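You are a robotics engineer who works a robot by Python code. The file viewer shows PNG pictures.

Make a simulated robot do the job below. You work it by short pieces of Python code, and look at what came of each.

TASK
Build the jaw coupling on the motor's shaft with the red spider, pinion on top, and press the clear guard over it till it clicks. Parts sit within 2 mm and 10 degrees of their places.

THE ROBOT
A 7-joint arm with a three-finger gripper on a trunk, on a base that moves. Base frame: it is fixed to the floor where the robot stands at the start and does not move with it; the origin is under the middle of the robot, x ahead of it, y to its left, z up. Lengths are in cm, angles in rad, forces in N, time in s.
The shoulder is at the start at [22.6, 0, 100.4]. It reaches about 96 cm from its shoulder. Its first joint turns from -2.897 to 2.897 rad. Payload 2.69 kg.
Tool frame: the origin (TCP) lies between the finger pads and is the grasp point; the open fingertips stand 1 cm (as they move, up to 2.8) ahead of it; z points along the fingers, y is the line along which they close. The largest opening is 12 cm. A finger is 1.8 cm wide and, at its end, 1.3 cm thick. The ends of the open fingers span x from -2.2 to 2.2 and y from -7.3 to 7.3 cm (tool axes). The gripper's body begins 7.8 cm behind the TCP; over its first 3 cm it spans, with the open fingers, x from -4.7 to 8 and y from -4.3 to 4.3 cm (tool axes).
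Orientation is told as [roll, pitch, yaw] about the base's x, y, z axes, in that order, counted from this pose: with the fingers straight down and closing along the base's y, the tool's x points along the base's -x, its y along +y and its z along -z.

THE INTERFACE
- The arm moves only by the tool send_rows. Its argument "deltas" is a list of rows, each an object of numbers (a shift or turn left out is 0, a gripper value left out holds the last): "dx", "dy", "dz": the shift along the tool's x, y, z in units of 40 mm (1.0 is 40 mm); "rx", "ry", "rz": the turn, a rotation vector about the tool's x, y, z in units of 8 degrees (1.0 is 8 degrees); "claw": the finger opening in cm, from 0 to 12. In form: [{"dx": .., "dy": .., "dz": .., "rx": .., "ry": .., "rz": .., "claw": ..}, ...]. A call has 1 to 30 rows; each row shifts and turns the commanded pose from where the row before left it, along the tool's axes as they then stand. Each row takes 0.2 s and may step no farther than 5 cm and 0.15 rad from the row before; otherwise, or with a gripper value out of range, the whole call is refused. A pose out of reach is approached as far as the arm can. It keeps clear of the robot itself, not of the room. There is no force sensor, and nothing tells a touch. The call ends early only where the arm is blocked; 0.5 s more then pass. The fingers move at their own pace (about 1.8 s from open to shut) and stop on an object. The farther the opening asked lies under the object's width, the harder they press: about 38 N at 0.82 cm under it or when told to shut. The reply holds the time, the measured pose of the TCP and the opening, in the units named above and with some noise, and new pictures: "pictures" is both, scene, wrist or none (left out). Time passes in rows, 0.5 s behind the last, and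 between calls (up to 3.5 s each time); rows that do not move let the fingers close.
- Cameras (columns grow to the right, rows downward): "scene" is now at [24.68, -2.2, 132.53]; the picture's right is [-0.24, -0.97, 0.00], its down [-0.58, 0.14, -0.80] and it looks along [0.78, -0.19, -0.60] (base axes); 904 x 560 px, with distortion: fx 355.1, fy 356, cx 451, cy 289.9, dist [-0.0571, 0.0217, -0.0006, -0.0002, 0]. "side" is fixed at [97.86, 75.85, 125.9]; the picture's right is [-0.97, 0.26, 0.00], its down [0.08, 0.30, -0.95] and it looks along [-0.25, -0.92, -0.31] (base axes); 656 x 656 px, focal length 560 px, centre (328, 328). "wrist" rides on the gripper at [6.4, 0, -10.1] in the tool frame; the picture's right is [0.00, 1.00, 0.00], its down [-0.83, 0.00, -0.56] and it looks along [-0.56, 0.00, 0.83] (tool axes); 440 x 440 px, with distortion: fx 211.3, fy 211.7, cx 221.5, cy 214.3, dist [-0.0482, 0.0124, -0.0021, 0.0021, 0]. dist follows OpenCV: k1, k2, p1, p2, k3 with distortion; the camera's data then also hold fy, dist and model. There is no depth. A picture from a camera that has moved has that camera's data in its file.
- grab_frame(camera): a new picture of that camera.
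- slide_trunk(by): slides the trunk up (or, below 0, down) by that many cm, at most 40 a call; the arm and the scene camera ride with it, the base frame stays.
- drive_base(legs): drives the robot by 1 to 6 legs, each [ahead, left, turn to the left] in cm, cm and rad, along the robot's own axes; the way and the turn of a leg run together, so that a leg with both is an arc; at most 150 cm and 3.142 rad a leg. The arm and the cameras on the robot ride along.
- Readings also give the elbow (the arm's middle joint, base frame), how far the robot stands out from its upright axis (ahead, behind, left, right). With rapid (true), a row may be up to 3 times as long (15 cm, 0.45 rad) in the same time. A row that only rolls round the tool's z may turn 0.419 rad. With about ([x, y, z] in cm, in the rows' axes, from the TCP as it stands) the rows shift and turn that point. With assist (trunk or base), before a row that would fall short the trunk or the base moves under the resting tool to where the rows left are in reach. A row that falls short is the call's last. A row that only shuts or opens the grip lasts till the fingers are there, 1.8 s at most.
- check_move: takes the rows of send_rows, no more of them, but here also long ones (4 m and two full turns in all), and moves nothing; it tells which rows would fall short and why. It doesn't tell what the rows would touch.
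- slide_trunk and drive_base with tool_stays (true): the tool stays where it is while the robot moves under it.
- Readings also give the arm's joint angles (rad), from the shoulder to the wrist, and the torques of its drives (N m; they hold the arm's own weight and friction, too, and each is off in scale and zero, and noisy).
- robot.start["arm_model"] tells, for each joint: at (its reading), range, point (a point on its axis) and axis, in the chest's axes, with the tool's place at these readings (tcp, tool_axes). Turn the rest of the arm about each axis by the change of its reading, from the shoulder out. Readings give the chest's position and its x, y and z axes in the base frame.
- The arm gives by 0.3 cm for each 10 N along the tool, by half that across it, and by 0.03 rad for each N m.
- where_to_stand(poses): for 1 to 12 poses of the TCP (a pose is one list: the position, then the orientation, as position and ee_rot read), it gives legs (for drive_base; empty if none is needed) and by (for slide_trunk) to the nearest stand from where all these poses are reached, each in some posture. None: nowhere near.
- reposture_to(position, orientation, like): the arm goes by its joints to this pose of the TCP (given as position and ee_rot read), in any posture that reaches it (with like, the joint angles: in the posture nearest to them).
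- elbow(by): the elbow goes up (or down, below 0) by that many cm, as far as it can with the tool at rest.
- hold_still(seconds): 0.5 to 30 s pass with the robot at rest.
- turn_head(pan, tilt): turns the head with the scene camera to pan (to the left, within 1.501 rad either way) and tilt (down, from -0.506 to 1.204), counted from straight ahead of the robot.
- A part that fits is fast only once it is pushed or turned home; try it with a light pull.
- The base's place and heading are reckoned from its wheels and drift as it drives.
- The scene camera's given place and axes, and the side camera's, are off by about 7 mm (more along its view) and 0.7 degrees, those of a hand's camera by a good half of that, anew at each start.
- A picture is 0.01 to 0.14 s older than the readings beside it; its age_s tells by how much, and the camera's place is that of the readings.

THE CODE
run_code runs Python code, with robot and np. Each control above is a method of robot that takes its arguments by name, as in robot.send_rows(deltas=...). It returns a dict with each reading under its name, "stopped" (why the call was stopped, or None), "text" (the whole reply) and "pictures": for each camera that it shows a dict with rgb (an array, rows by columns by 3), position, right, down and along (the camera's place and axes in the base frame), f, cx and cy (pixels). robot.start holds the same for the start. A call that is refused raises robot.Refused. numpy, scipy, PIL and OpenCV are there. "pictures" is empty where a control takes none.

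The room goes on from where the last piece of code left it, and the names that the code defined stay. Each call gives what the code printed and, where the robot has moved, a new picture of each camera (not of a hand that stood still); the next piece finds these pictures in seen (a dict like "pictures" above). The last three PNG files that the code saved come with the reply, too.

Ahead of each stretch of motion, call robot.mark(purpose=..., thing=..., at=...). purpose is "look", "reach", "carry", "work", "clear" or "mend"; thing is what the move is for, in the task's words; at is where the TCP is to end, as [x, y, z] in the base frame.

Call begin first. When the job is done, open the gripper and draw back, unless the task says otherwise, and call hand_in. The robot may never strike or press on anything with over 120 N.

Request:
begin()

```text
The code runs in /workdir/runs/start0.
clock: 0.0
position: [48.13, 18.59, 109.19]
ee_rot: [-0.001, 0.001, 0.001]
opening: 12.0
joint angles: [0.62, 2.086, -0.913, 1.991, 2.34, -1.861, 1.667]
joint torques: [-0.12, 10.92, 7.55, -5.35, 0.03, 0.1, 0.04]
elbow: [48.85, -15.29, 119.99]
trunk travel left (down, up): [-58.1, 3.2]
robot x, y, heading: [0.02, 0.04, -0.004]
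stands out: [56.4, 30.6, 30.6, 30.6]
chest position: [12.62, -0.01, 100.48]
chest axes: [[1.0, 0.0, 0.0], [0.0, 1.0, 0.0], [0.0, 0.0, 1.0]]
head pan, tilt: [-0.237, 0.646]
at 0 s; pictures: scene, wrist, side
```

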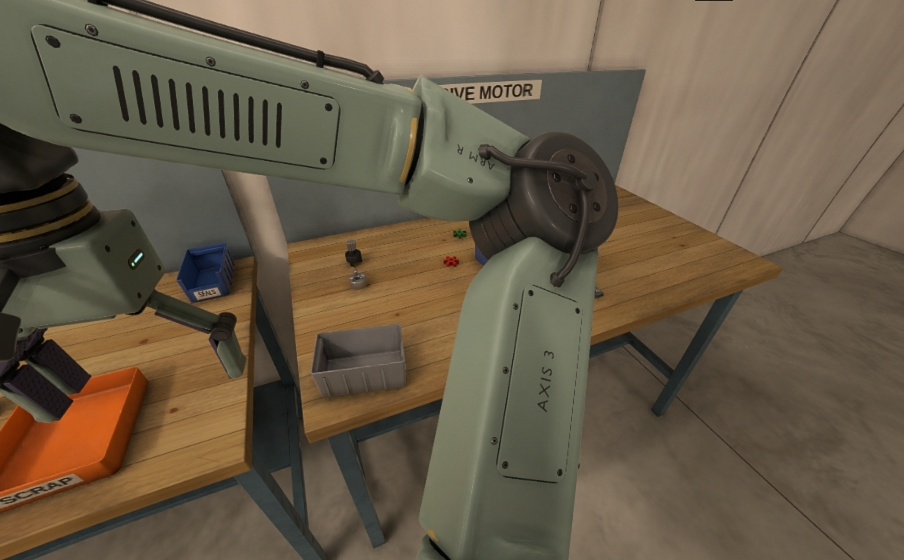

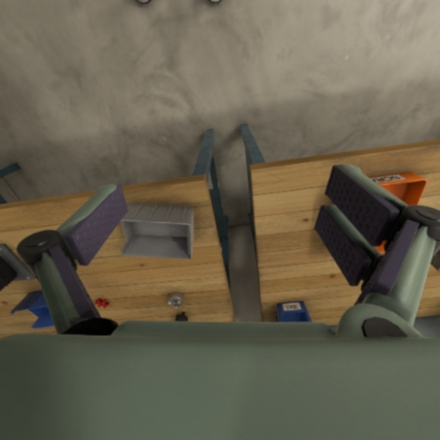

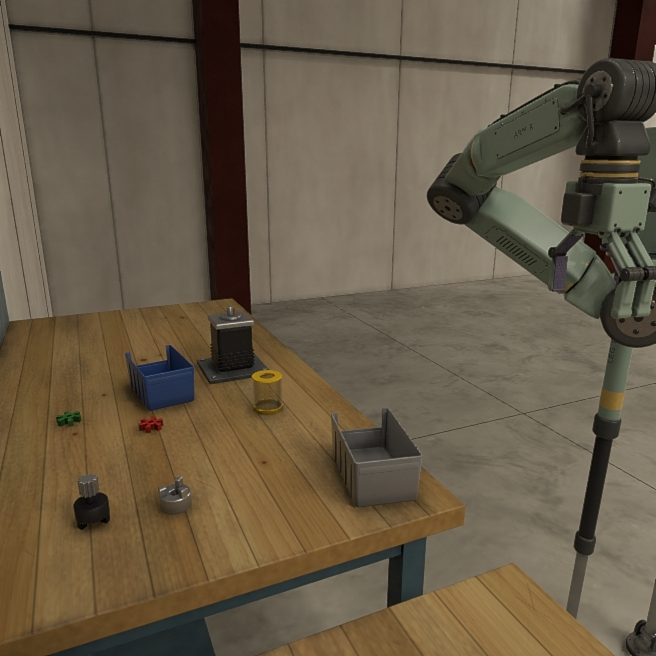

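```python
import os, json
from PIL import Image
s=robot.start
print(s.keys())
for k,v in s.items():
    if k not in('pictures','text'): print(k,v)
for k,p in s['pictures'].items():
    print(k,{a:b for a,b in p.items() if a!='rgb'})
    Image.fromarray(p['rgb']).save(f'start_{k}.png')
print(os.getcwd())
im=Image.fromarray(s['pictures']['side']['rgb']).crop((30,280,330,560)).resize((1200,1120),Image.LANCZOS); im.save('c.png')
```

```text
dict_keys(['stopped', 'text', 'clock', 'position', 'ee_rot', 'opening', 'joint angles', 'joint torques', 'elbow', 'trunk travel left (down, up)', 'robot x, y, heading', 'stands out', 'chest position', 'chest axes', 'head pan, tilt', 'pictures', 'arm_model'])
stopped None
clock 0.0
position [48.13, 18.59, 109.19]
ee_rot [-0.001, 0.001, 0.001]
opening 12.0
joint angles [0.62, 2.086, -0.913, 1.991, 2.34, -1.861, 1.667]
joint torques [-0.12, 10.92, 7.55, -5.35, 0.03, 0.1, 0.04]
elbow [48.85, -15.29, 119.99]
trunk travel left (down, up) [-58.1, 3.2]
robot x, y, heading [0.02, 0.04, -0.004]
stands out [56.4, 30.6, 30.6, 30.6]
chest position [12.62, -0.01, 100.48]
chest axes [[1.0, 0.0, 0.0], [0.0, 1.0, 0.0], [0.0, 0.0, 1.0]]
head pan, tilt [-0.237, 0.646]
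arm_model {'at': [0.62046, 2.08567, -0.91333, 1.99055, 2.33961, -1.85965, 1.66661], 'range': [[-2.86234, 2.86234], [-1.15192, 2.16421], [-2.56563, 2.56563], [0.03491, 2.56563], [-2.86234, 2.86234], [-2.00713, 2.00713], [-3.00197, 3.00197]], 'point': [[10.0, 0.0, 10.0], [10.0, 0.0, 0.0], [17.65, -5.47, 5.32], [36.25, -15.33, 19.6], [37.78, -4.79, 25.24], [35.53, 18.57, 32.22], [35.53, 18.57, 25.22]], 'axis': [[0.0, 0.0, -1.0], [-0.5814, -0.8136, 0.0], [0.7081, -0.506, 0.4925], [-0.6725, -0.2706, 0.6889], [-0.092, 0.9541, 0.285], [0.9954, 0.0959, -0.0001], [-0.0001, 0.0001, -1.0]], 'slides': [False, False, False, False, False, False, False], 'tcp': [35.53, 18.57, 8.68], 'tool_axes': [[-1.0, -0.0003, 0.0001], [-0.0003, 1.0, 0.0001], [-0.0001, 0.0001, -1.0]]}
scene {'position': array([ 24.68,  -2.2 , 132.53]), 'right': array([-0.2355, -0.9719,  0.    ]), 'down': array([-0.5845,  0.1417, -0.7989]), 'along': array([ 0.7765, -0.1882, -0.6014]), 'f': 355.1, 'cx': 451.0, 'cy': 289.9, 'fy': 356.0, 'dist': array([-0.0571,  0.0217, -0.0006, -0.0002,  0.    ]), 'model': 'radial', 'age_s': 0.103}
wrist {'position': array([ 41.62,  18.58, 119.31]), 'right': array([-4.3e-03,  1.0e+00,  9.0e-04]), 'down': array([0.8308, 0.0031, 0.5566]), 'along': array([ 0.5566,  0.0031, -0.8308]), 'f': 211.3, 'cx': 221.5, 'cy': 214.3, 'fy': 211.7, 'dist': array([-0.0482,  0.0124, -0.0021,  0.0021,  0.    ]), 'model': 'radial', 'age_s': 0.116}
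side {'position': array([ 97.86,  75.85, 125.9 ]), 'right': array([-0.9654,  0.261 ,  0.    ]), 'down': array([ 0.0799,  0.2955, -0.952 ]), 'along': array([-0.2484, -0.919 , -0.3061]), 'f': 559.5, 'cx': 328.0, 'cy': 328.0, 'age_s': 0.135}
/workdir/runs/start0
at 0 s; pictures: start_wrist.png, start_side.png, c.png
```

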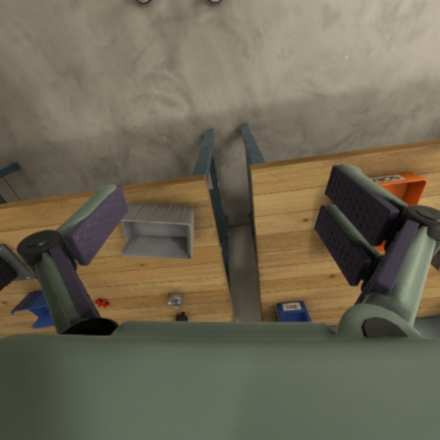

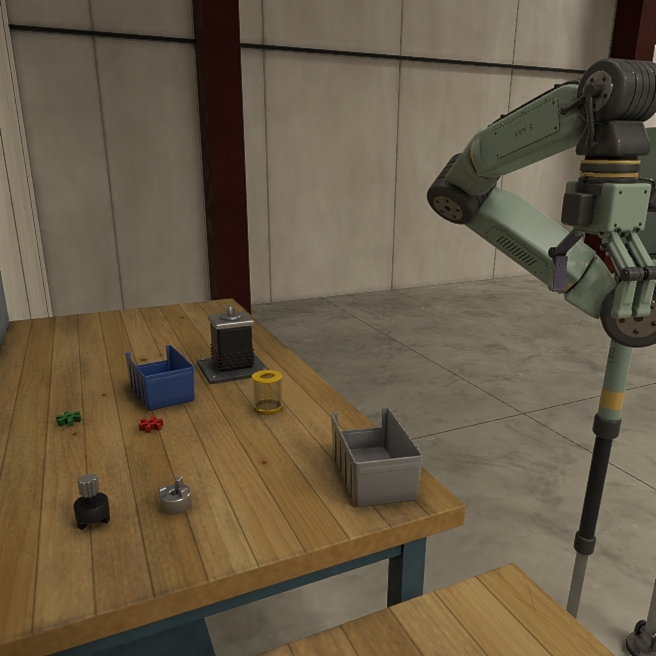

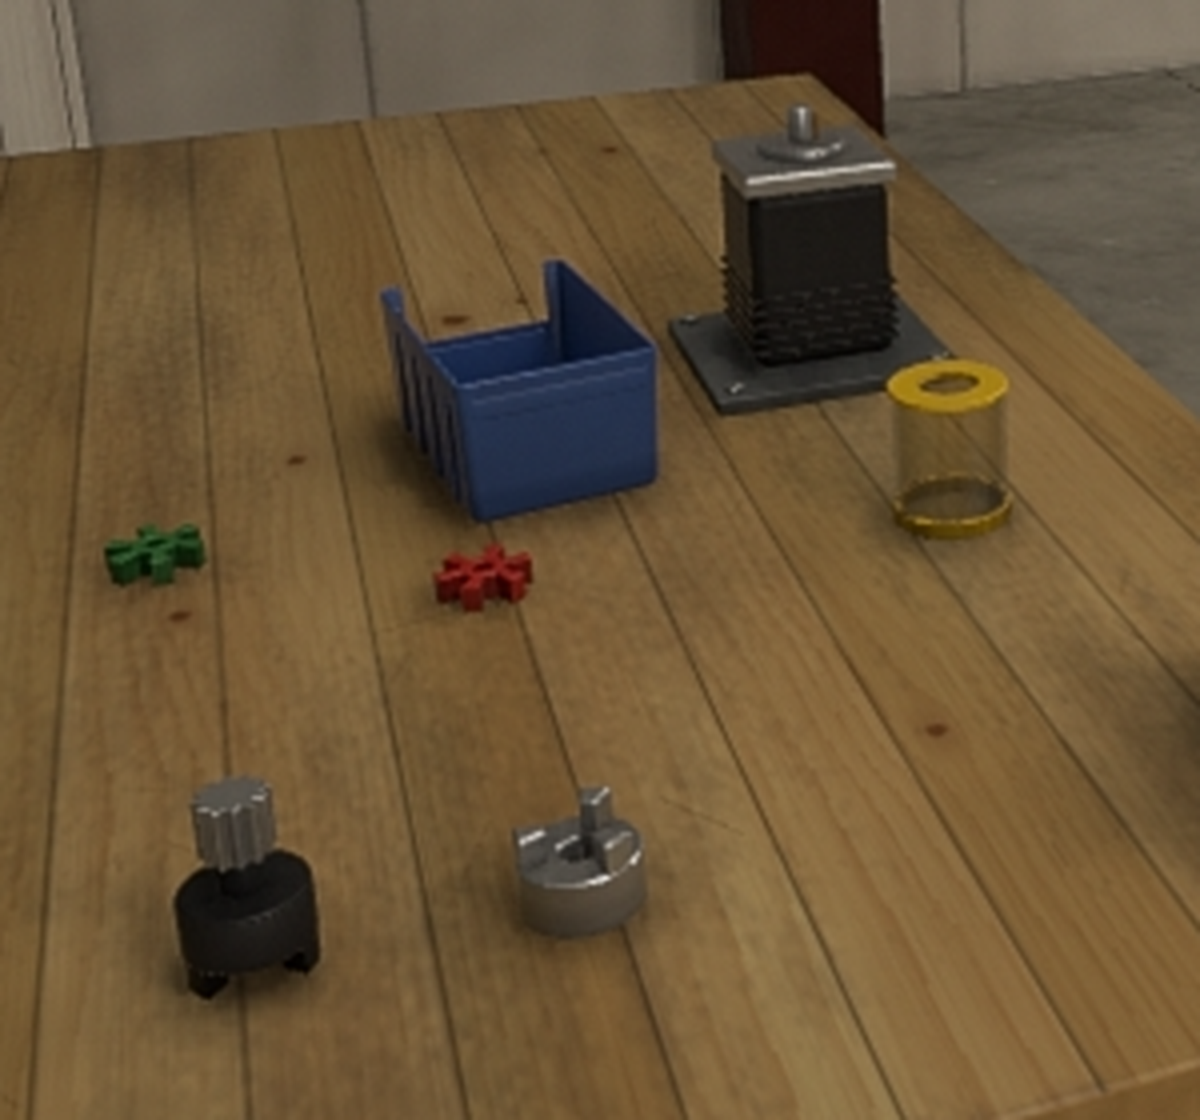

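```python
import cv2
from scipy.spatial.transform import Rotation as Rot
from scipy.optimize import least_squares
np.set_printoptions(precision=3,suppress=True,linewidth=150)
def KD(p):
    K=np.array([[p['f'],0,p['cx']],[0,p.get('fy',p['f']),p['cy']],[0,0,1.]])
    D=np.array(p.get('dist',np.zeros(5)),float)
    return K,D
def camR(p): return np.array([p['right'],p['down'],p['along']],float).T
def ray(p,uv):
    K,D=KD(p)
    n=cv2.undistortPointsIter(np.array([[uv]],float),K,D,None,None,(3,50,1e-9))[0,0]
    d=camR(p)@np.array([n[0],n[1],1.]); return np.array(p['position'],float),d/np.linalg.norm(d)
def proj(p,X):
    K,D=KD(p); X=np.atleast_2d(np.array(X,float))
    Xc=(X-np.array(p['position']))@camR(p)
    return cv2.projectPoints(Xc,np.zeros(3),np.zeros(3),K,D)[0][:,0]
def onz(p,uv,z):
    o,d=ray(p,uv); return o+d*(z-o[2])/d[2]
def tri(obs):
    A=np.zeros((3,3));b=np.zeros(3);rs=[ray(p,uv) for p,uv in obs]
    for o,d in rs:
        M=np.eye(3)-np.outer(d,d);A+=M;b+=M@o
    X=np.linalg.solve(A,b)
    return X,[round(float(np.linalg.norm(np.cross(X-o,d))),2) for o,d in rs]
def crop(p,box,sc,name='c.png',grid=True,gam=1.0):
    rgb=p['rgb'] if isinstance(p,dict) else p
    if gam!=1: rgb=(255*(rgb/255.)**gam).astype(np.uint8)
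    im=Image.fromarray(rgb).crop(box).resize((int((box[2]-box[0])*sc),int((box[3]-box[1])*sc)),Image.BICUBIC)
    if grid:
        from PIL import ImageDraw
        d=ImageDraw.Draw(im); st=10 if sc>=5 else 20
        for x in range((box[0]//st+1)*st,box[2],st):
            X=(x-box[0]+.5)*sc; d.line([X,0,X,8],fill=(0,255,255)); d.text((X+2,8),str(x),fill=(0,255,255))
        for y in range((box[1]//st+1)*st,box[3],st):
            Y=(y-box[1]+.5)*sc; d.line([0,Y,8,Y],fill=(0,255,255)); d.text((10,Y-5),str(y),fill=(0,255,255))
    if name: im.save(name)
    return im
P0=s['pictures']
sc_,sd_,wr_=P0['scene'],P0['side'],P0['wrist']
print('hub',tri([(sc_,(359,280)),(sd_,(175,497)),(wr_,(175,300))]))
print('pin',tri([(sc_,(353,257)),(sd_,(91,508))]))
print('red',tri([(sc_,(451,261)),(sd_,(151,424)),(wr_,(102,302))]))
print('green',tri([(sc_,(460,233)),(sd_,(68,418))]))
print('corner',tri([(sc_,(307,434)),(sd_,(465,506)),(wr_,(207,175))]))
crop(sc_,(330,215,500,305),7,'a.png')
```

```text
hub (array([101.512,   3.832,  79.315]), [1.07, 0.87, 0.22])
pin (array([112.33 ,   4.801,  80.139]), [0.77, 0.77])
red (array([105.421, -21.612,  78.49 ]), [1.27, 0.72, 0.56])
green (array([120.507, -28.101,  78.878]), [1.05, 1.05])
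corner (array([61.054, 14.711, 76.994]), [1.45, 0.08, 1.38])
at 0 s; pictures: a.png
```

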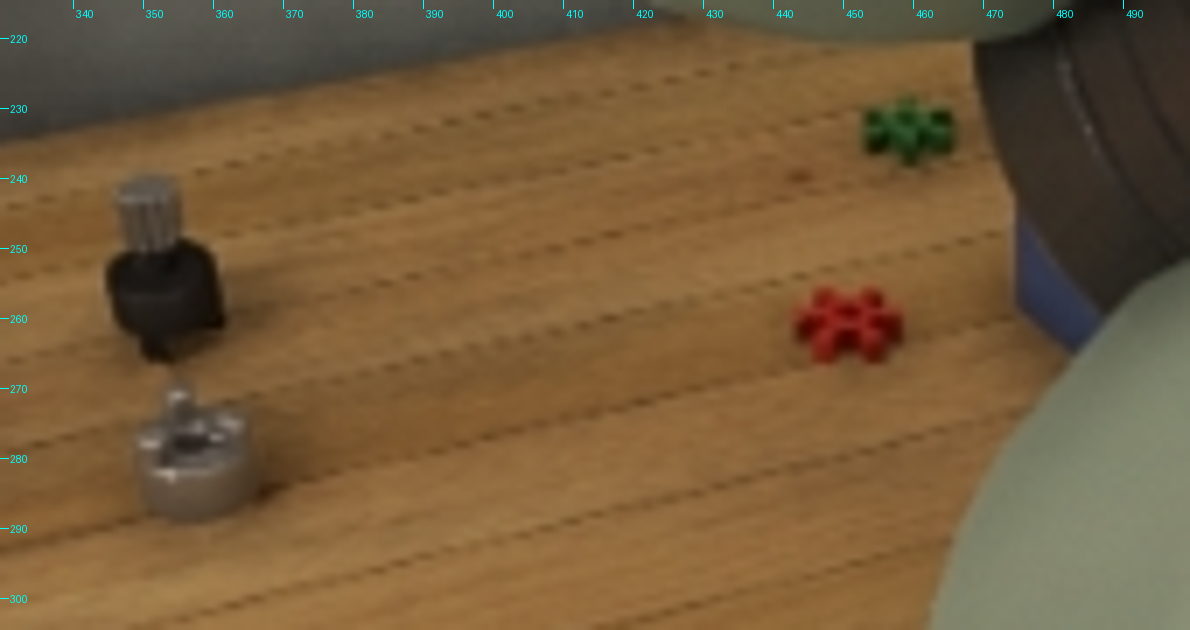

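```python
zt=77.3
for n,uv in dict(motorbase_fl=(211,381),motorbase_bl=(198,360),motorbase_fr=(268,371),guard=(268,407),c1=(465,506),c2=(233,299),hub=(175,505),pin=(91,520),red=(151,426),green=(68,421),blue1=(150,409),blue2=(194,400),grey1=(358,505),grey2=(418,498),back=(0,321),near=(0,640),t2=(513,564)).items(): print(n,onz(sd_,uv,zt))
for uv in [(307,434),(779,268),(620,189),(248,462),(0,530)]: print(uv,onz(sc_,uv,zt))
for uv in [(207,175),(0,203),(252,166),(440,142)]: print(uv,onz(wr_,uv,zt))
crop(sd_,(190,295,300,425),9,'a.png')
crop(sd_,(55,460,205,540),8,'b.png',gam=.7)
```

```text
motorbase_fl [ 93.083 -40.117  77.3  ]
motorbase_bl [ 95.229 -53.922  77.3  ]
motorbase_fr [ 80.083 -42.589  77.3  ]
guard [ 83.122 -24.023  77.3  ]
c1 [61.199 15.111 77.3  ]
c2 [  81.085 -109.39    77.3  ]
hub [101.131   4.071  77.3  ]
pin [112.295   4.566  77.3  ]
red [105.158 -21.773  77.3  ]
green [120.206 -27.89   77.3  ]
blue1 [105.556 -29.168  77.3  ]
blue2 [ 97.077 -31.131  77.3  ]
grey1 [75.861 10.903 77.3  ]
grey2 [66.888 11.587 77.3  ]
back [ 150.155 -101.856   77.3  ]
near [118.886  23.171  77.3  ]
t2 [61.193 27.223 77.3  ]
(307, 434) [62.235 13.893 77.3  ]
(779, 268) [  83.63  -115.185   77.3  ]
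(620, 189) [ 148.195 -106.117   77.3  ]
(248, 462) [59.213 22.851 77.3  ]
(0, 530) [57.158 53.904 77.3  ]
(207, 175) [59.719 15.6   77.3  ]
(0, 203) [ 66.84  -34.917  77.3  ]
(252, 166) [57.682 25.021 77.3  ]
(440, 142) [52.281 62.463 77.3  ]
at 0 s; pictures: a.png, b.png
```

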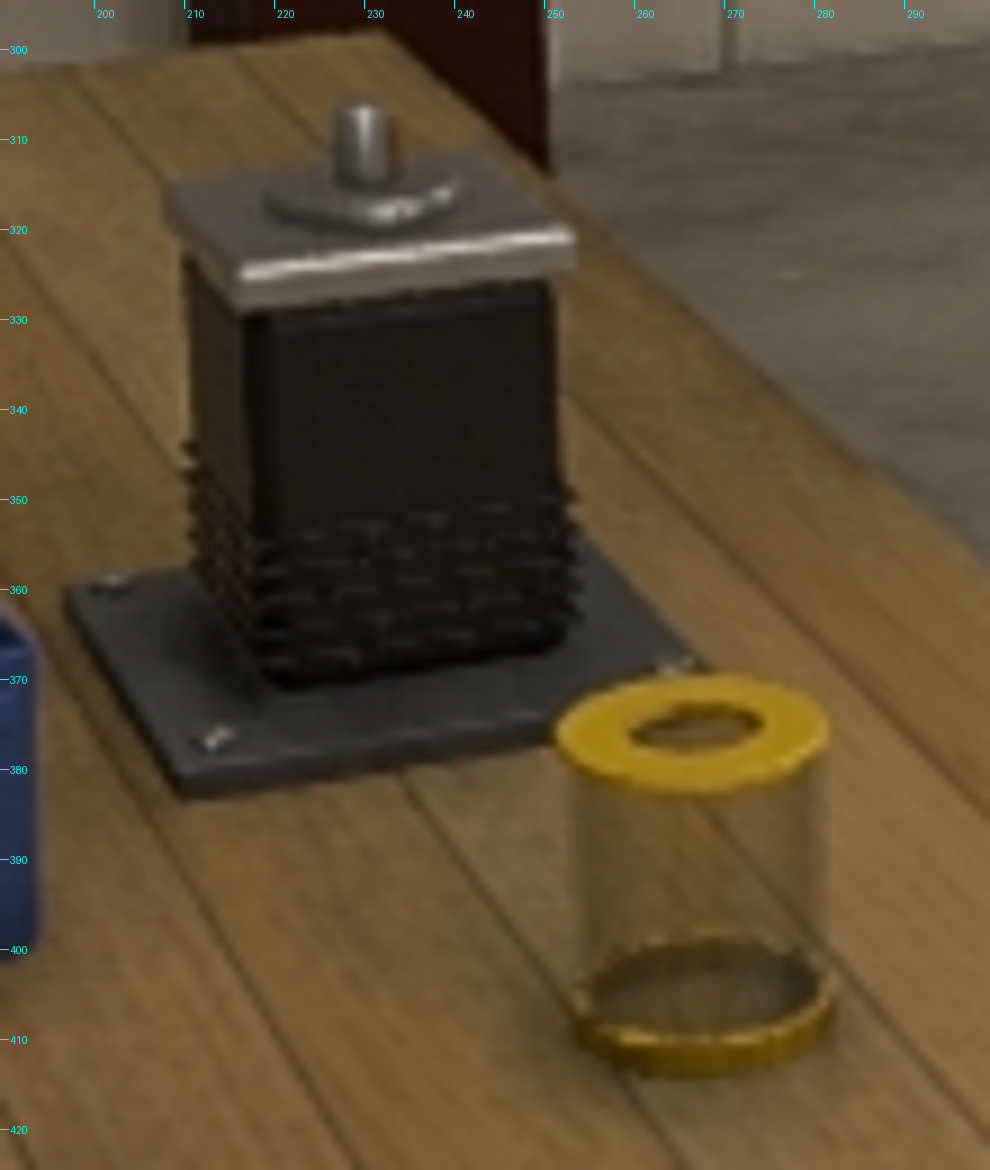

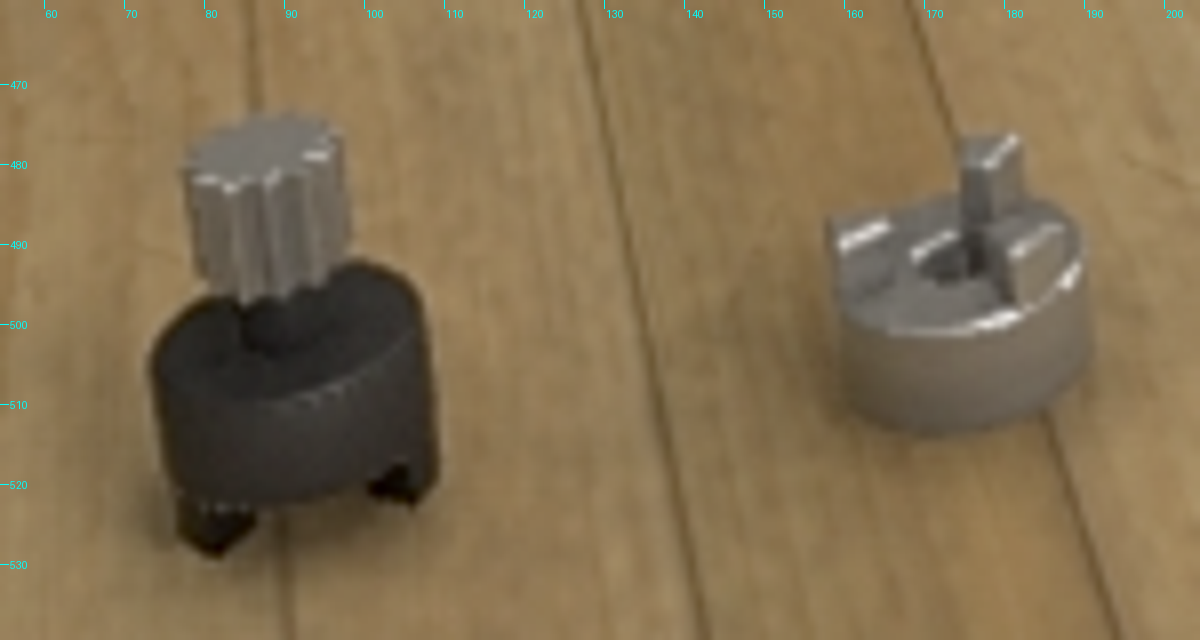

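```python
am=s['arm_model']
q0=np.array(am['at']);QR=np.array(am['range']);PT=np.array(am['point']);AX=np.array(am['axis']);AX/=np.linalg.norm(AX,axis=1)[:,None]
def fk(q):
    R=np.eye(3);t=np.zeros(3);pts=[]
    for i in range(7):
        pts.append(R@PT[i]+t)
        Ri=Rot.from_rotvec(AX[i]*(q[i]-q0[i])).as_matrix()
        t=t+R@(PT[i]-Ri@PT[i]);R=R@Ri
    return R@np.array(am['tcp'])+t,R@np.array(am['tool_axes']).T,np.array(pts)
R0=np.diag([-1.,1,-1])
def Rtool(rpy): return Rot.from_euler('xyz',rpy).as_matrix()@R0
def ik(p,R,qi):
    def f(q):
        a,b,_=fk(q); return np.r_[a-p,30*Rot.from_matrix(b@R.T).as_rotvec(),0.05*(q-qi)]
    r=least_squares(f,np.clip(qi,QR[:,0]+1e-3,QR[:,1]-1e-3),bounds=(QR[:,0],QR[:,1])); return r.x,np.linalg.norm(r.fun[:6])
bx,by,bh=31.5,-25.2,0.164
Rb=Rot.from_euler('z',bh).as_matrix()
ch=np.array([bx,by,0])+Rb@np.array([12.6,0,100.4])
q=q0.copy()
for n,p in dict(hub=(101,4,79),motor=(87.6,-48,92),red=(105,-22,79),motor2=(87.6,-48,93),pin=(112.3,4.6,80),pinup=(110,2,90),motor3=(87.6,-48,96),guard=(83,-24,82),motor4=(87.6,-48,104)).items():
    q,e=ik(Rb.T@(np.array(p)-ch),Rb.T@Rtool([0,0,0.16]),q)
    print(n,q,round(e,3),'elbow',Rb@fk(q)[2][3]+ch)
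print(robot.where_to_stand(poses=[[101,4,79,0,0,.16],[87.6,-48,92,0,0,.16],[105,-22,79,0,0,.16],[112.3,4.6,80,0,0,.16],[83,-24,82,0,0,.16],[87.6,-48,104,0,0,.16]])['text'])
```

```text
hub [ 0.501  1.673 -1.61   1.664  1.669 -1.522  1.163] 0.0 elbow [ 88.773 -30.022 103.927]
motor [ 1.789  1.601 -1.183  1.975  1.759 -1.913  0.229] 0.0 elbow [ 55.114 -57.575 102.813]
red [ 1.045  1.475 -1.437  1.763  1.501 -1.72   0.71 ] 0.0 elbow [ 79.319 -46.966  97.426]
motor2 [ 1.749  1.539 -1.11   1.963  1.726 -2.007  0.246] 0.0 elbow [ 56.453 -57.58  100.819]
pin [ 0.311  1.503 -1.376  1.157  1.429 -1.721  0.833] 0.0 elbow [ 89.875 -23.365  98.634]
pinup [ 0.383  1.621 -1.278  1.261  1.529 -1.865  0.883] 0.0 elbow [ 89.571 -26.026 103.238]
motor3 [ 1.746  1.614 -1.085  1.922  1.795 -2.007  0.241] 0.0 elbow [ 56.518 -57.434 103.605]
guard [ 1.469  1.475 -1.353  2.489  1.686 -1.779  1.026] 0.0 elbow [ 66.545 -55.25   97.695]
motor4 [ 1.749  1.823 -1.046  1.78   1.961 -2.007  0.191] 0.0 elbow [ 56.371 -55.966 111.097]
legs: [[37.5, -7.5, 0.0]]
by: 0.0
at 0 s; pictures: scene, wrist, side
```

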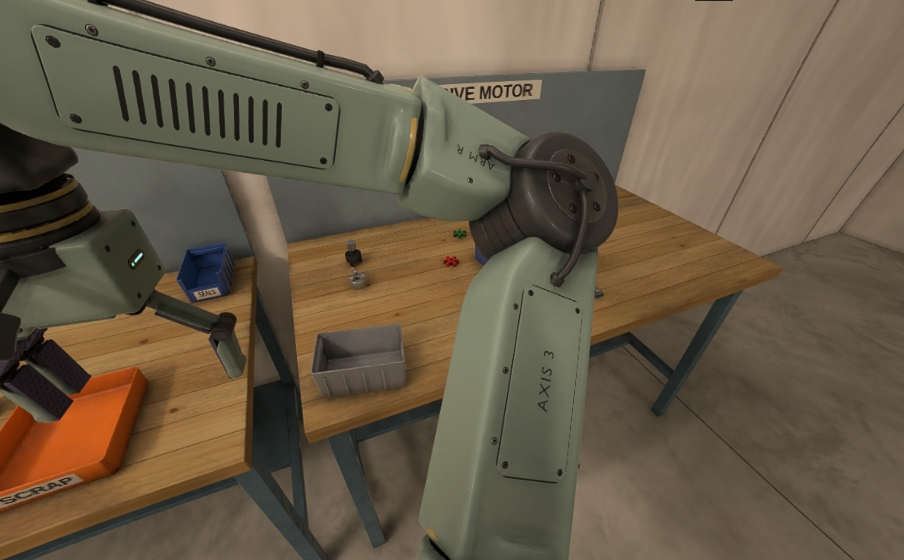

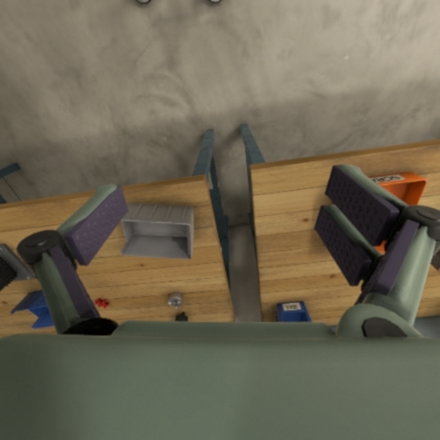

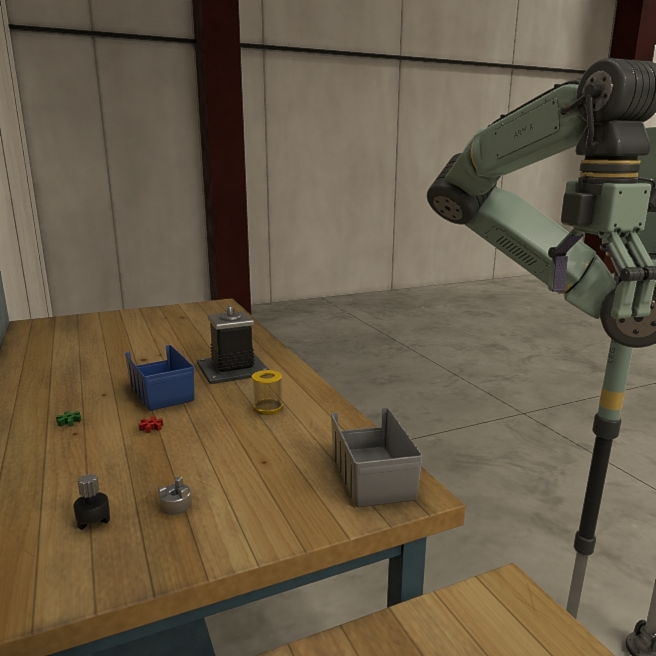

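```python
robot.mark(purpose="reach",thing="lower hub of the jaw coupling",at=[76,1,109])
r=robot.drive_base(legs=[[29.3,-27.7,0.168]])
print(r['text'])
```

```text
clock: 2.9
position: [74.41, 3.36, 109.04]
ee_rot: [0.0, 0.0, 0.184]
opening: 12.0
joint angles: [0.62, 2.086, -0.913, 1.991, 2.34, -1.861, 1.667]
joint torques: [0.32, 10.76, 7.53, -5.26, 0.07, 0.05, 0.03]
elbow: [81.54, -29.99, 119.97]
trunk travel left (down, up): [-58.1, 3.2]
robot x, y, heading: [30.77, -23.59, 0.184]
stands out: [56.4, 30.6, 30.6, 30.6]
chest position: [43.05, -21.48, 100.43]
chest axes: [[0.983, 0.1835, -0.0002], [-0.1835, 0.983, 0.0001], [0.0002, -0.0001, 1.0]]
head pan, tilt: [-0.237, 0.646]
at 3 s; pictures: scene, wrist, side
```

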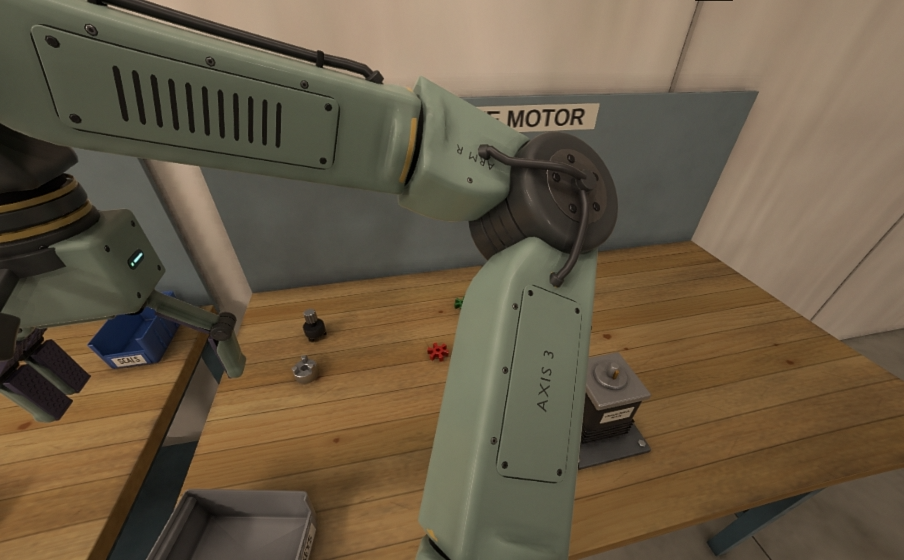

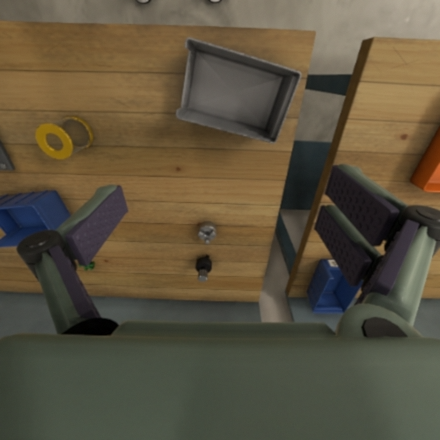

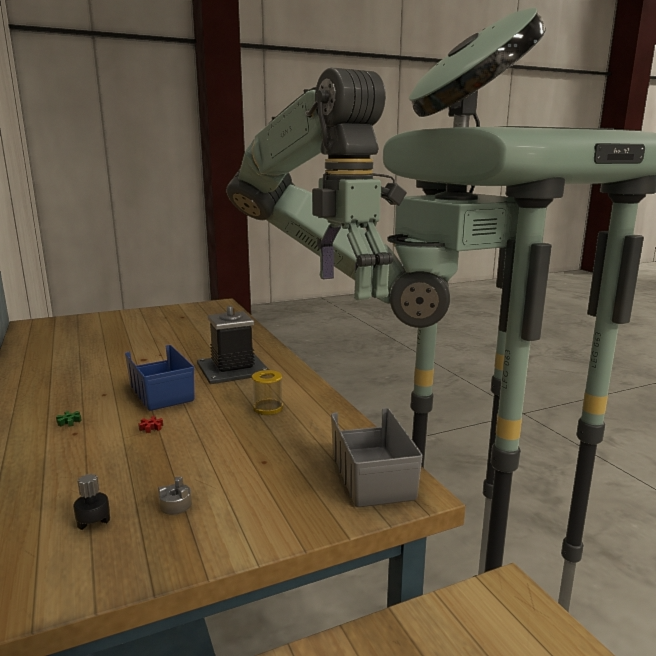

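```python
def grab(cam,n=4):
    ps=[robot.grab_frame(camera=cam)['pictures'][cam] for i in range(n)]
    p=dict(ps[-1]); p['rgb']=np.round(np.mean([q['rgb'].astype(float) for q in ps],0)).astype(np.uint8)
    for k in('position','right','down','along'): p[k]=np.mean([q[k] for q in ps],0)
    U,_,Vt=np.linalg.svd(camR(p));R=U@Vt;p['right'],p['down'],p['along']=R.T
    return p
S1=grab('scene');W1=grab('wrist');D1=grab('side')
print({a:b for a,b in S1.items() if a!='rgb'})
crop(S1,(575,340,665,440),11,'a.png')
crop(S1,(280,300,340,390),12,'b.png',gam=.8)
crop(W1,(180,215,230,290),14,'c.png',gam=.8)
```

```text
{'position': array([ 55.32, -21.34, 132.53]), 'right': array([-0.053, -0.999, -0.   ]), 'down': array([-0.601,  0.032, -0.799]), 'along': array([ 0.798, -0.042, -0.602]), 'f': 355.1, 'cx': 451.0, 'cy': 289.9, 'fy': 356.0, 'dist': array([-0.057,  0.022, -0.001, -0.   ,  0.   ]), 'model': 'radial', 'age_s': 0.123}
at 3 s; pictures: a.png, b.png, c.png
```

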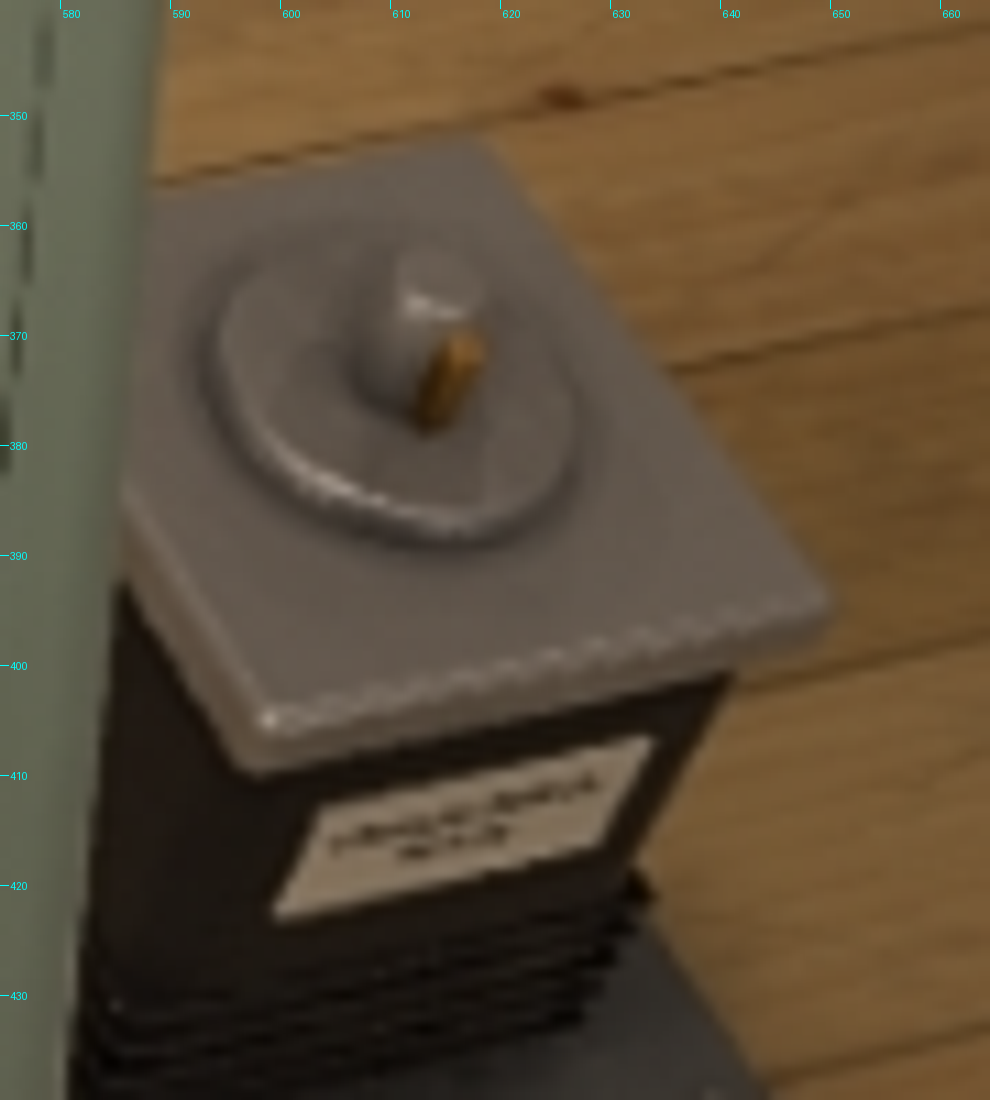

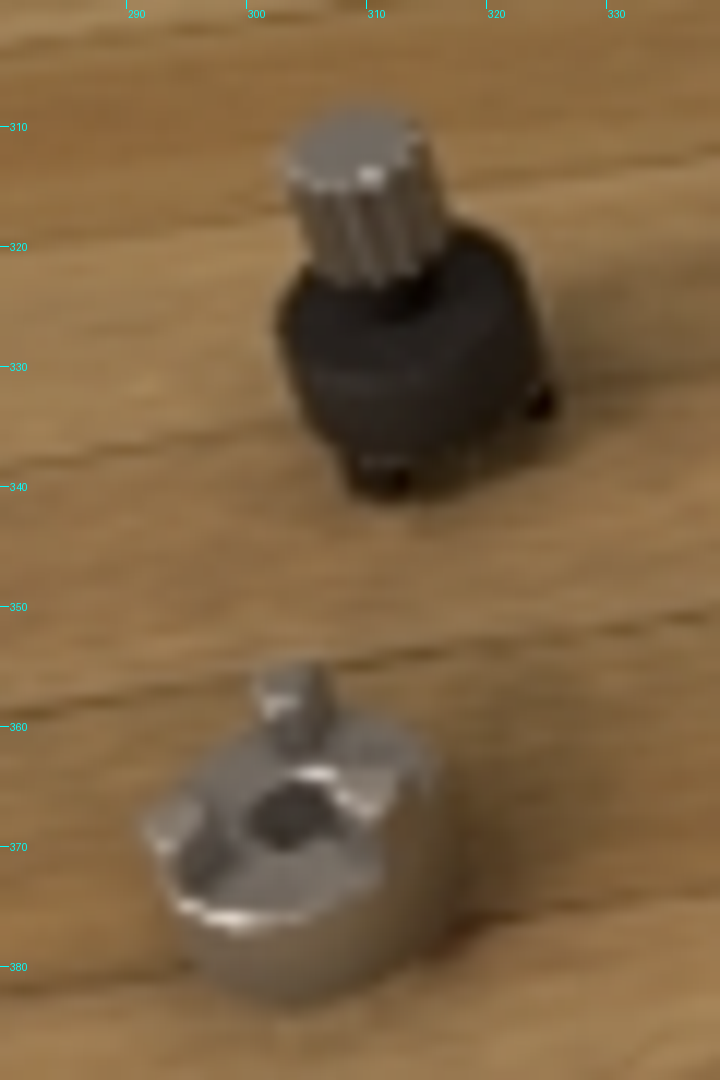

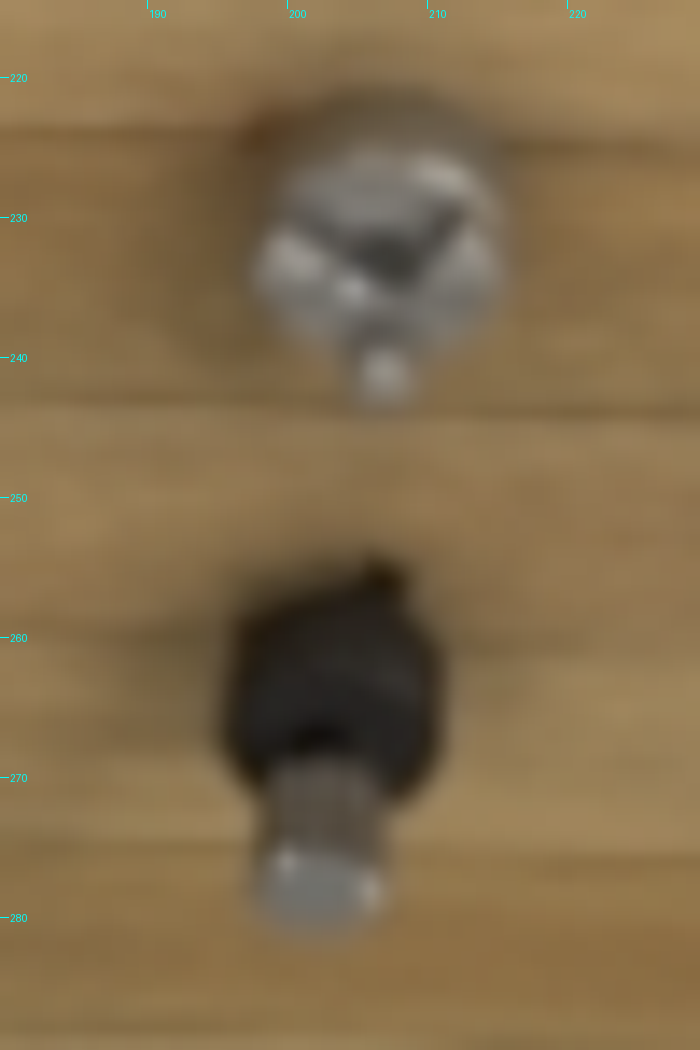

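```python
print('hub bore',tri([(S1,(304.3,367.3)),(W1,(207,232.5))]),tri([(S1,(304.3,367.3)),(W1,(207,232.5)),(D1,(173.5,492))]))
print('pin top',tri([(S1,(309.3,311.6)),(W1,(202.2,278))]),tri([(S1,(309.3,311.6)),(W1,(202.2,278)),(D1,(87.5,478.5))]))
print('shaft top',tri([(S1,(614.5,365)),(D1,(229.6,307))]))
print('plate corner',tri([(S1,(599,405)),(D1,(253,320.5))]))
zp=89
for uv in [(599,405),(650,394),(617.5,352)]: print(onz(S1,uv,zp))
a=onz(S1,(614.3,365),91.3);b=onz(S1,(616.8,371),91.0);print(a,b,np.degrees(np.arctan2(*(b-a)[1::-1])))
a=onz(S1,(610.3,373.5),89.3);b=onz(S1,(613.3,378),89.3);print(a,b,np.degrees(np.arctan2(*(b-a)[1::-1])))

# motion helpers
class St: pass
C=St()
def rd(r):
    C.r=r; C.mp=np.array(r['position']); C.mR=Rtool(r['ee_rot'])
    print('t',r['clock'],'pos',r['position'],'rot',r['ee_rot'],'open',r['opening'],'stopped',r['stopped'],'\n q',r['joint angles'],'tau',r['joint torques'],'elbow',r['elbow'],'chest',r['chest position'])
rd(r); C.p=C.mp.copy(); C.R=C.mR.copy()
def mkrows(ps,Rs,claws=None,p=None,R=None):
    p=C.p.copy() if p is None else p; R=C.R.copy() if R is None else R; rows=[]
    for i,(pn,Rn) in enumerate(zip(ps,Rs)):
        d=R.T@(pn-p)/4.; rv=Rot.from_matrix(R.T@Rn).as_rotvec()/np.radians(8)
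        row=dict(dx=float(d[0]),dy=float(d[1]),dz=float(d[2]),rx=float(rv[0]),ry=float(rv[1]),rz=float(rv[2]))
        if claws is not None and claws[i] is not None: row['claw']=float(claws[i])
        rows.append(row);p=pn;R=Rn
    return rows
def path(way,rpy=None,step=3.5,rstep=0.12,n=None):
    """smooth path through way points (corner-rounded), eased ends"""
    W=np.array([C.p]+[np.array(w,float) for w in way])
    for it in range(4):
        if len(W)>2:
            N=[W[0]]
            for i in range(len(W)-1):
                a,b=W[i],W[i+1]
                if i>0:N.append(.75*a+.25*b)
                if i<len(W)-2:N.append(.25*a+.75*b)
            N.append(W[-1]);W=np.array(N)
    L=np.r_[0,np.cumsum(np.linalg.norm(np.diff(W,axis=0),axis=1))]
    R1=C.R if rpy is None else (Rtool(rpy) if np.ndim(rpy)==1 else rpy)
    rv=Rot.from_matrix(R1@C.R.T).as_rotvec()
    if n is None: n=max(1,int(np.ceil(1.25*max(L[-1]/step,np.linalg.norm(rv)/rstep))))
    t=np.arange(1,n+1)/n; u=0.5*t+0.5*(3*t**2-2*t**3)
    ps=[np.array([np.interp(x*L[-1],L,W[:,k]) for k in range(3)]) if L[-1]>1e-9 else W[-1] for x in u]
    Rs=[Rot.from_rotvec(rv*x).as_matrix()@C.R for x in u]
    return ps,Rs
def go(way,rpy=None,claw=None,check=False,**kw):
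    ps,Rs=path(way,rpy,**kw)
    rows=mkrows(ps,Rs,[claw]+[None]*(len(ps)-1))
    if check: print(len(rows),robot.check_move(deltas=rows)['text']); return
    r=robot.send_rows(deltas=rows); C.p,C.R=ps[-1].copy(),Rs[-1].copy(); rd(r); print(' cmd',C.p,'err',C.mp-C.p); return r
go([(100,4,89)],[0,0,0.18],check=True)
```

```text
hub bore (array([101.348,   4.672,  79.346]), [0.77, 0.77]) (array([101.092,   4.567,  79.703]), [0.73, 0.81, 0.08])
pin top (array([113.187,   5.583,  83.493]), [0.68, 0.68]) (array([111.973,   5.304,  84.361]), [0.82, 0.61, 0.22])
shaft top (array([ 88.012, -46.98 ,  92.367]), [0.63, 0.63])
plate corner (array([ 83.309, -43.516,  89.74 ]), [0.55, 0.55])
[ 84.428 -44.242  89.   ]
[ 85.759 -52.644  89.   ]
[ 94.335 -51.307  89.   ]
[ 89.693 -48.093  91.3  ] [ 88.767 -48.18   91.   ] -174.62705302872217
[ 89.718 -48.041  89.3  ] [ 88.827 -48.152  89.3  ] -172.9540913479446
t 2.9 pos [74.41, 3.36, 109.04] rot [0.0, 0.0, 0.184] open 12.0 stopped None 
 q [0.62, 2.086, -0.913, 1.991, 2.34, -1.861, 1.667] tau [0.32, 10.76, 7.53, -5.26, 0.07, 0.05, 0.03] elbow [81.54, -29.99, 119.97] chest [43.05, -21.48, 100.43]
12 every row is in reach
at 3 s; pictures: scene, wrist, side
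```

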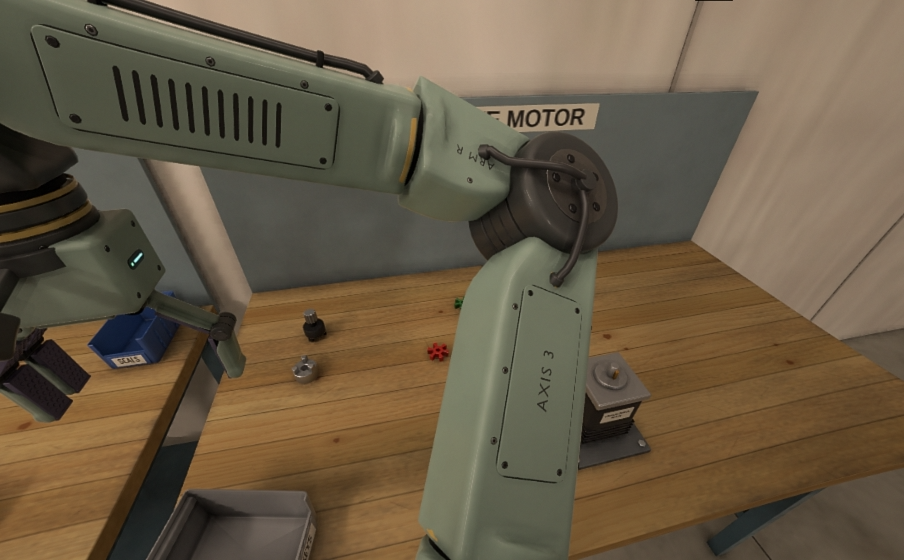

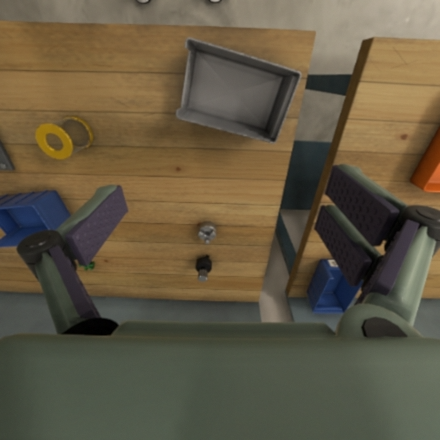

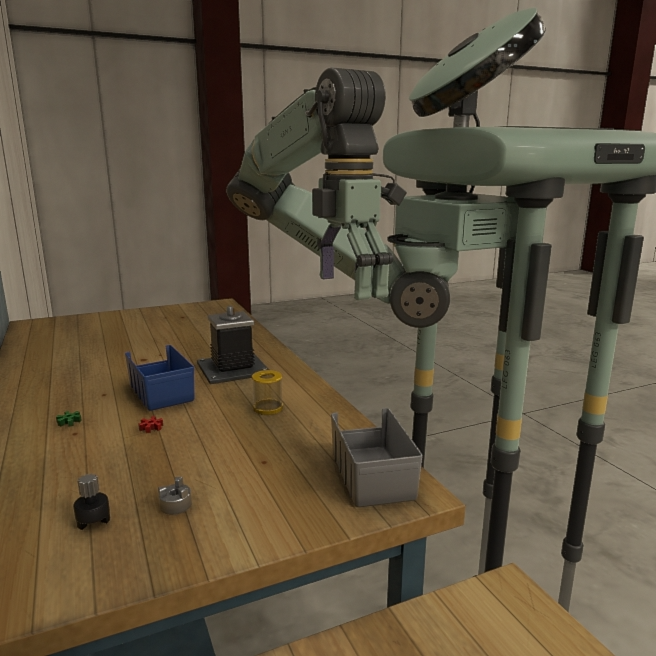

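```python
robot.mark(purpose="reach",thing="lower hub of the jaw coupling",at=[101.2,4.6,87])
r=go([(98,4.4,98),(101.2,4.6,87)],[0,0,0.18],claw=7.5)
W2=grab('wrist');S2=grab('scene')
print(proj(W2,[101.2,4.6,79.4]))
u,v=proj(W2,[101.2,4.6,79.4])[0].astype(int)
crop(W2,(u-45,v-45,u+45,v+45),11,'a.png',gam=.8)
```

```text
t 6.1 pos [101.32, 4.41, 87.09] rot [0.0, 0.002, 0.184] open 7.47 stopped None 
 q [0.539, 1.71, -1.443, 1.607, 1.717, -1.691, 1.086] tau [0.64, 19.02, 10.95, -0.68, -0.05, 0.13, 0.07] elbow [87.46, -28.64, 105.8] chest [43.14, -21.41, 100.39]
 cmd [101.2   4.6  87. ] err [ 0.12 -0.19  0.09]
[[224.619 161.401]]
at 6 s; pictures: scene, wrist, side, a.png
```

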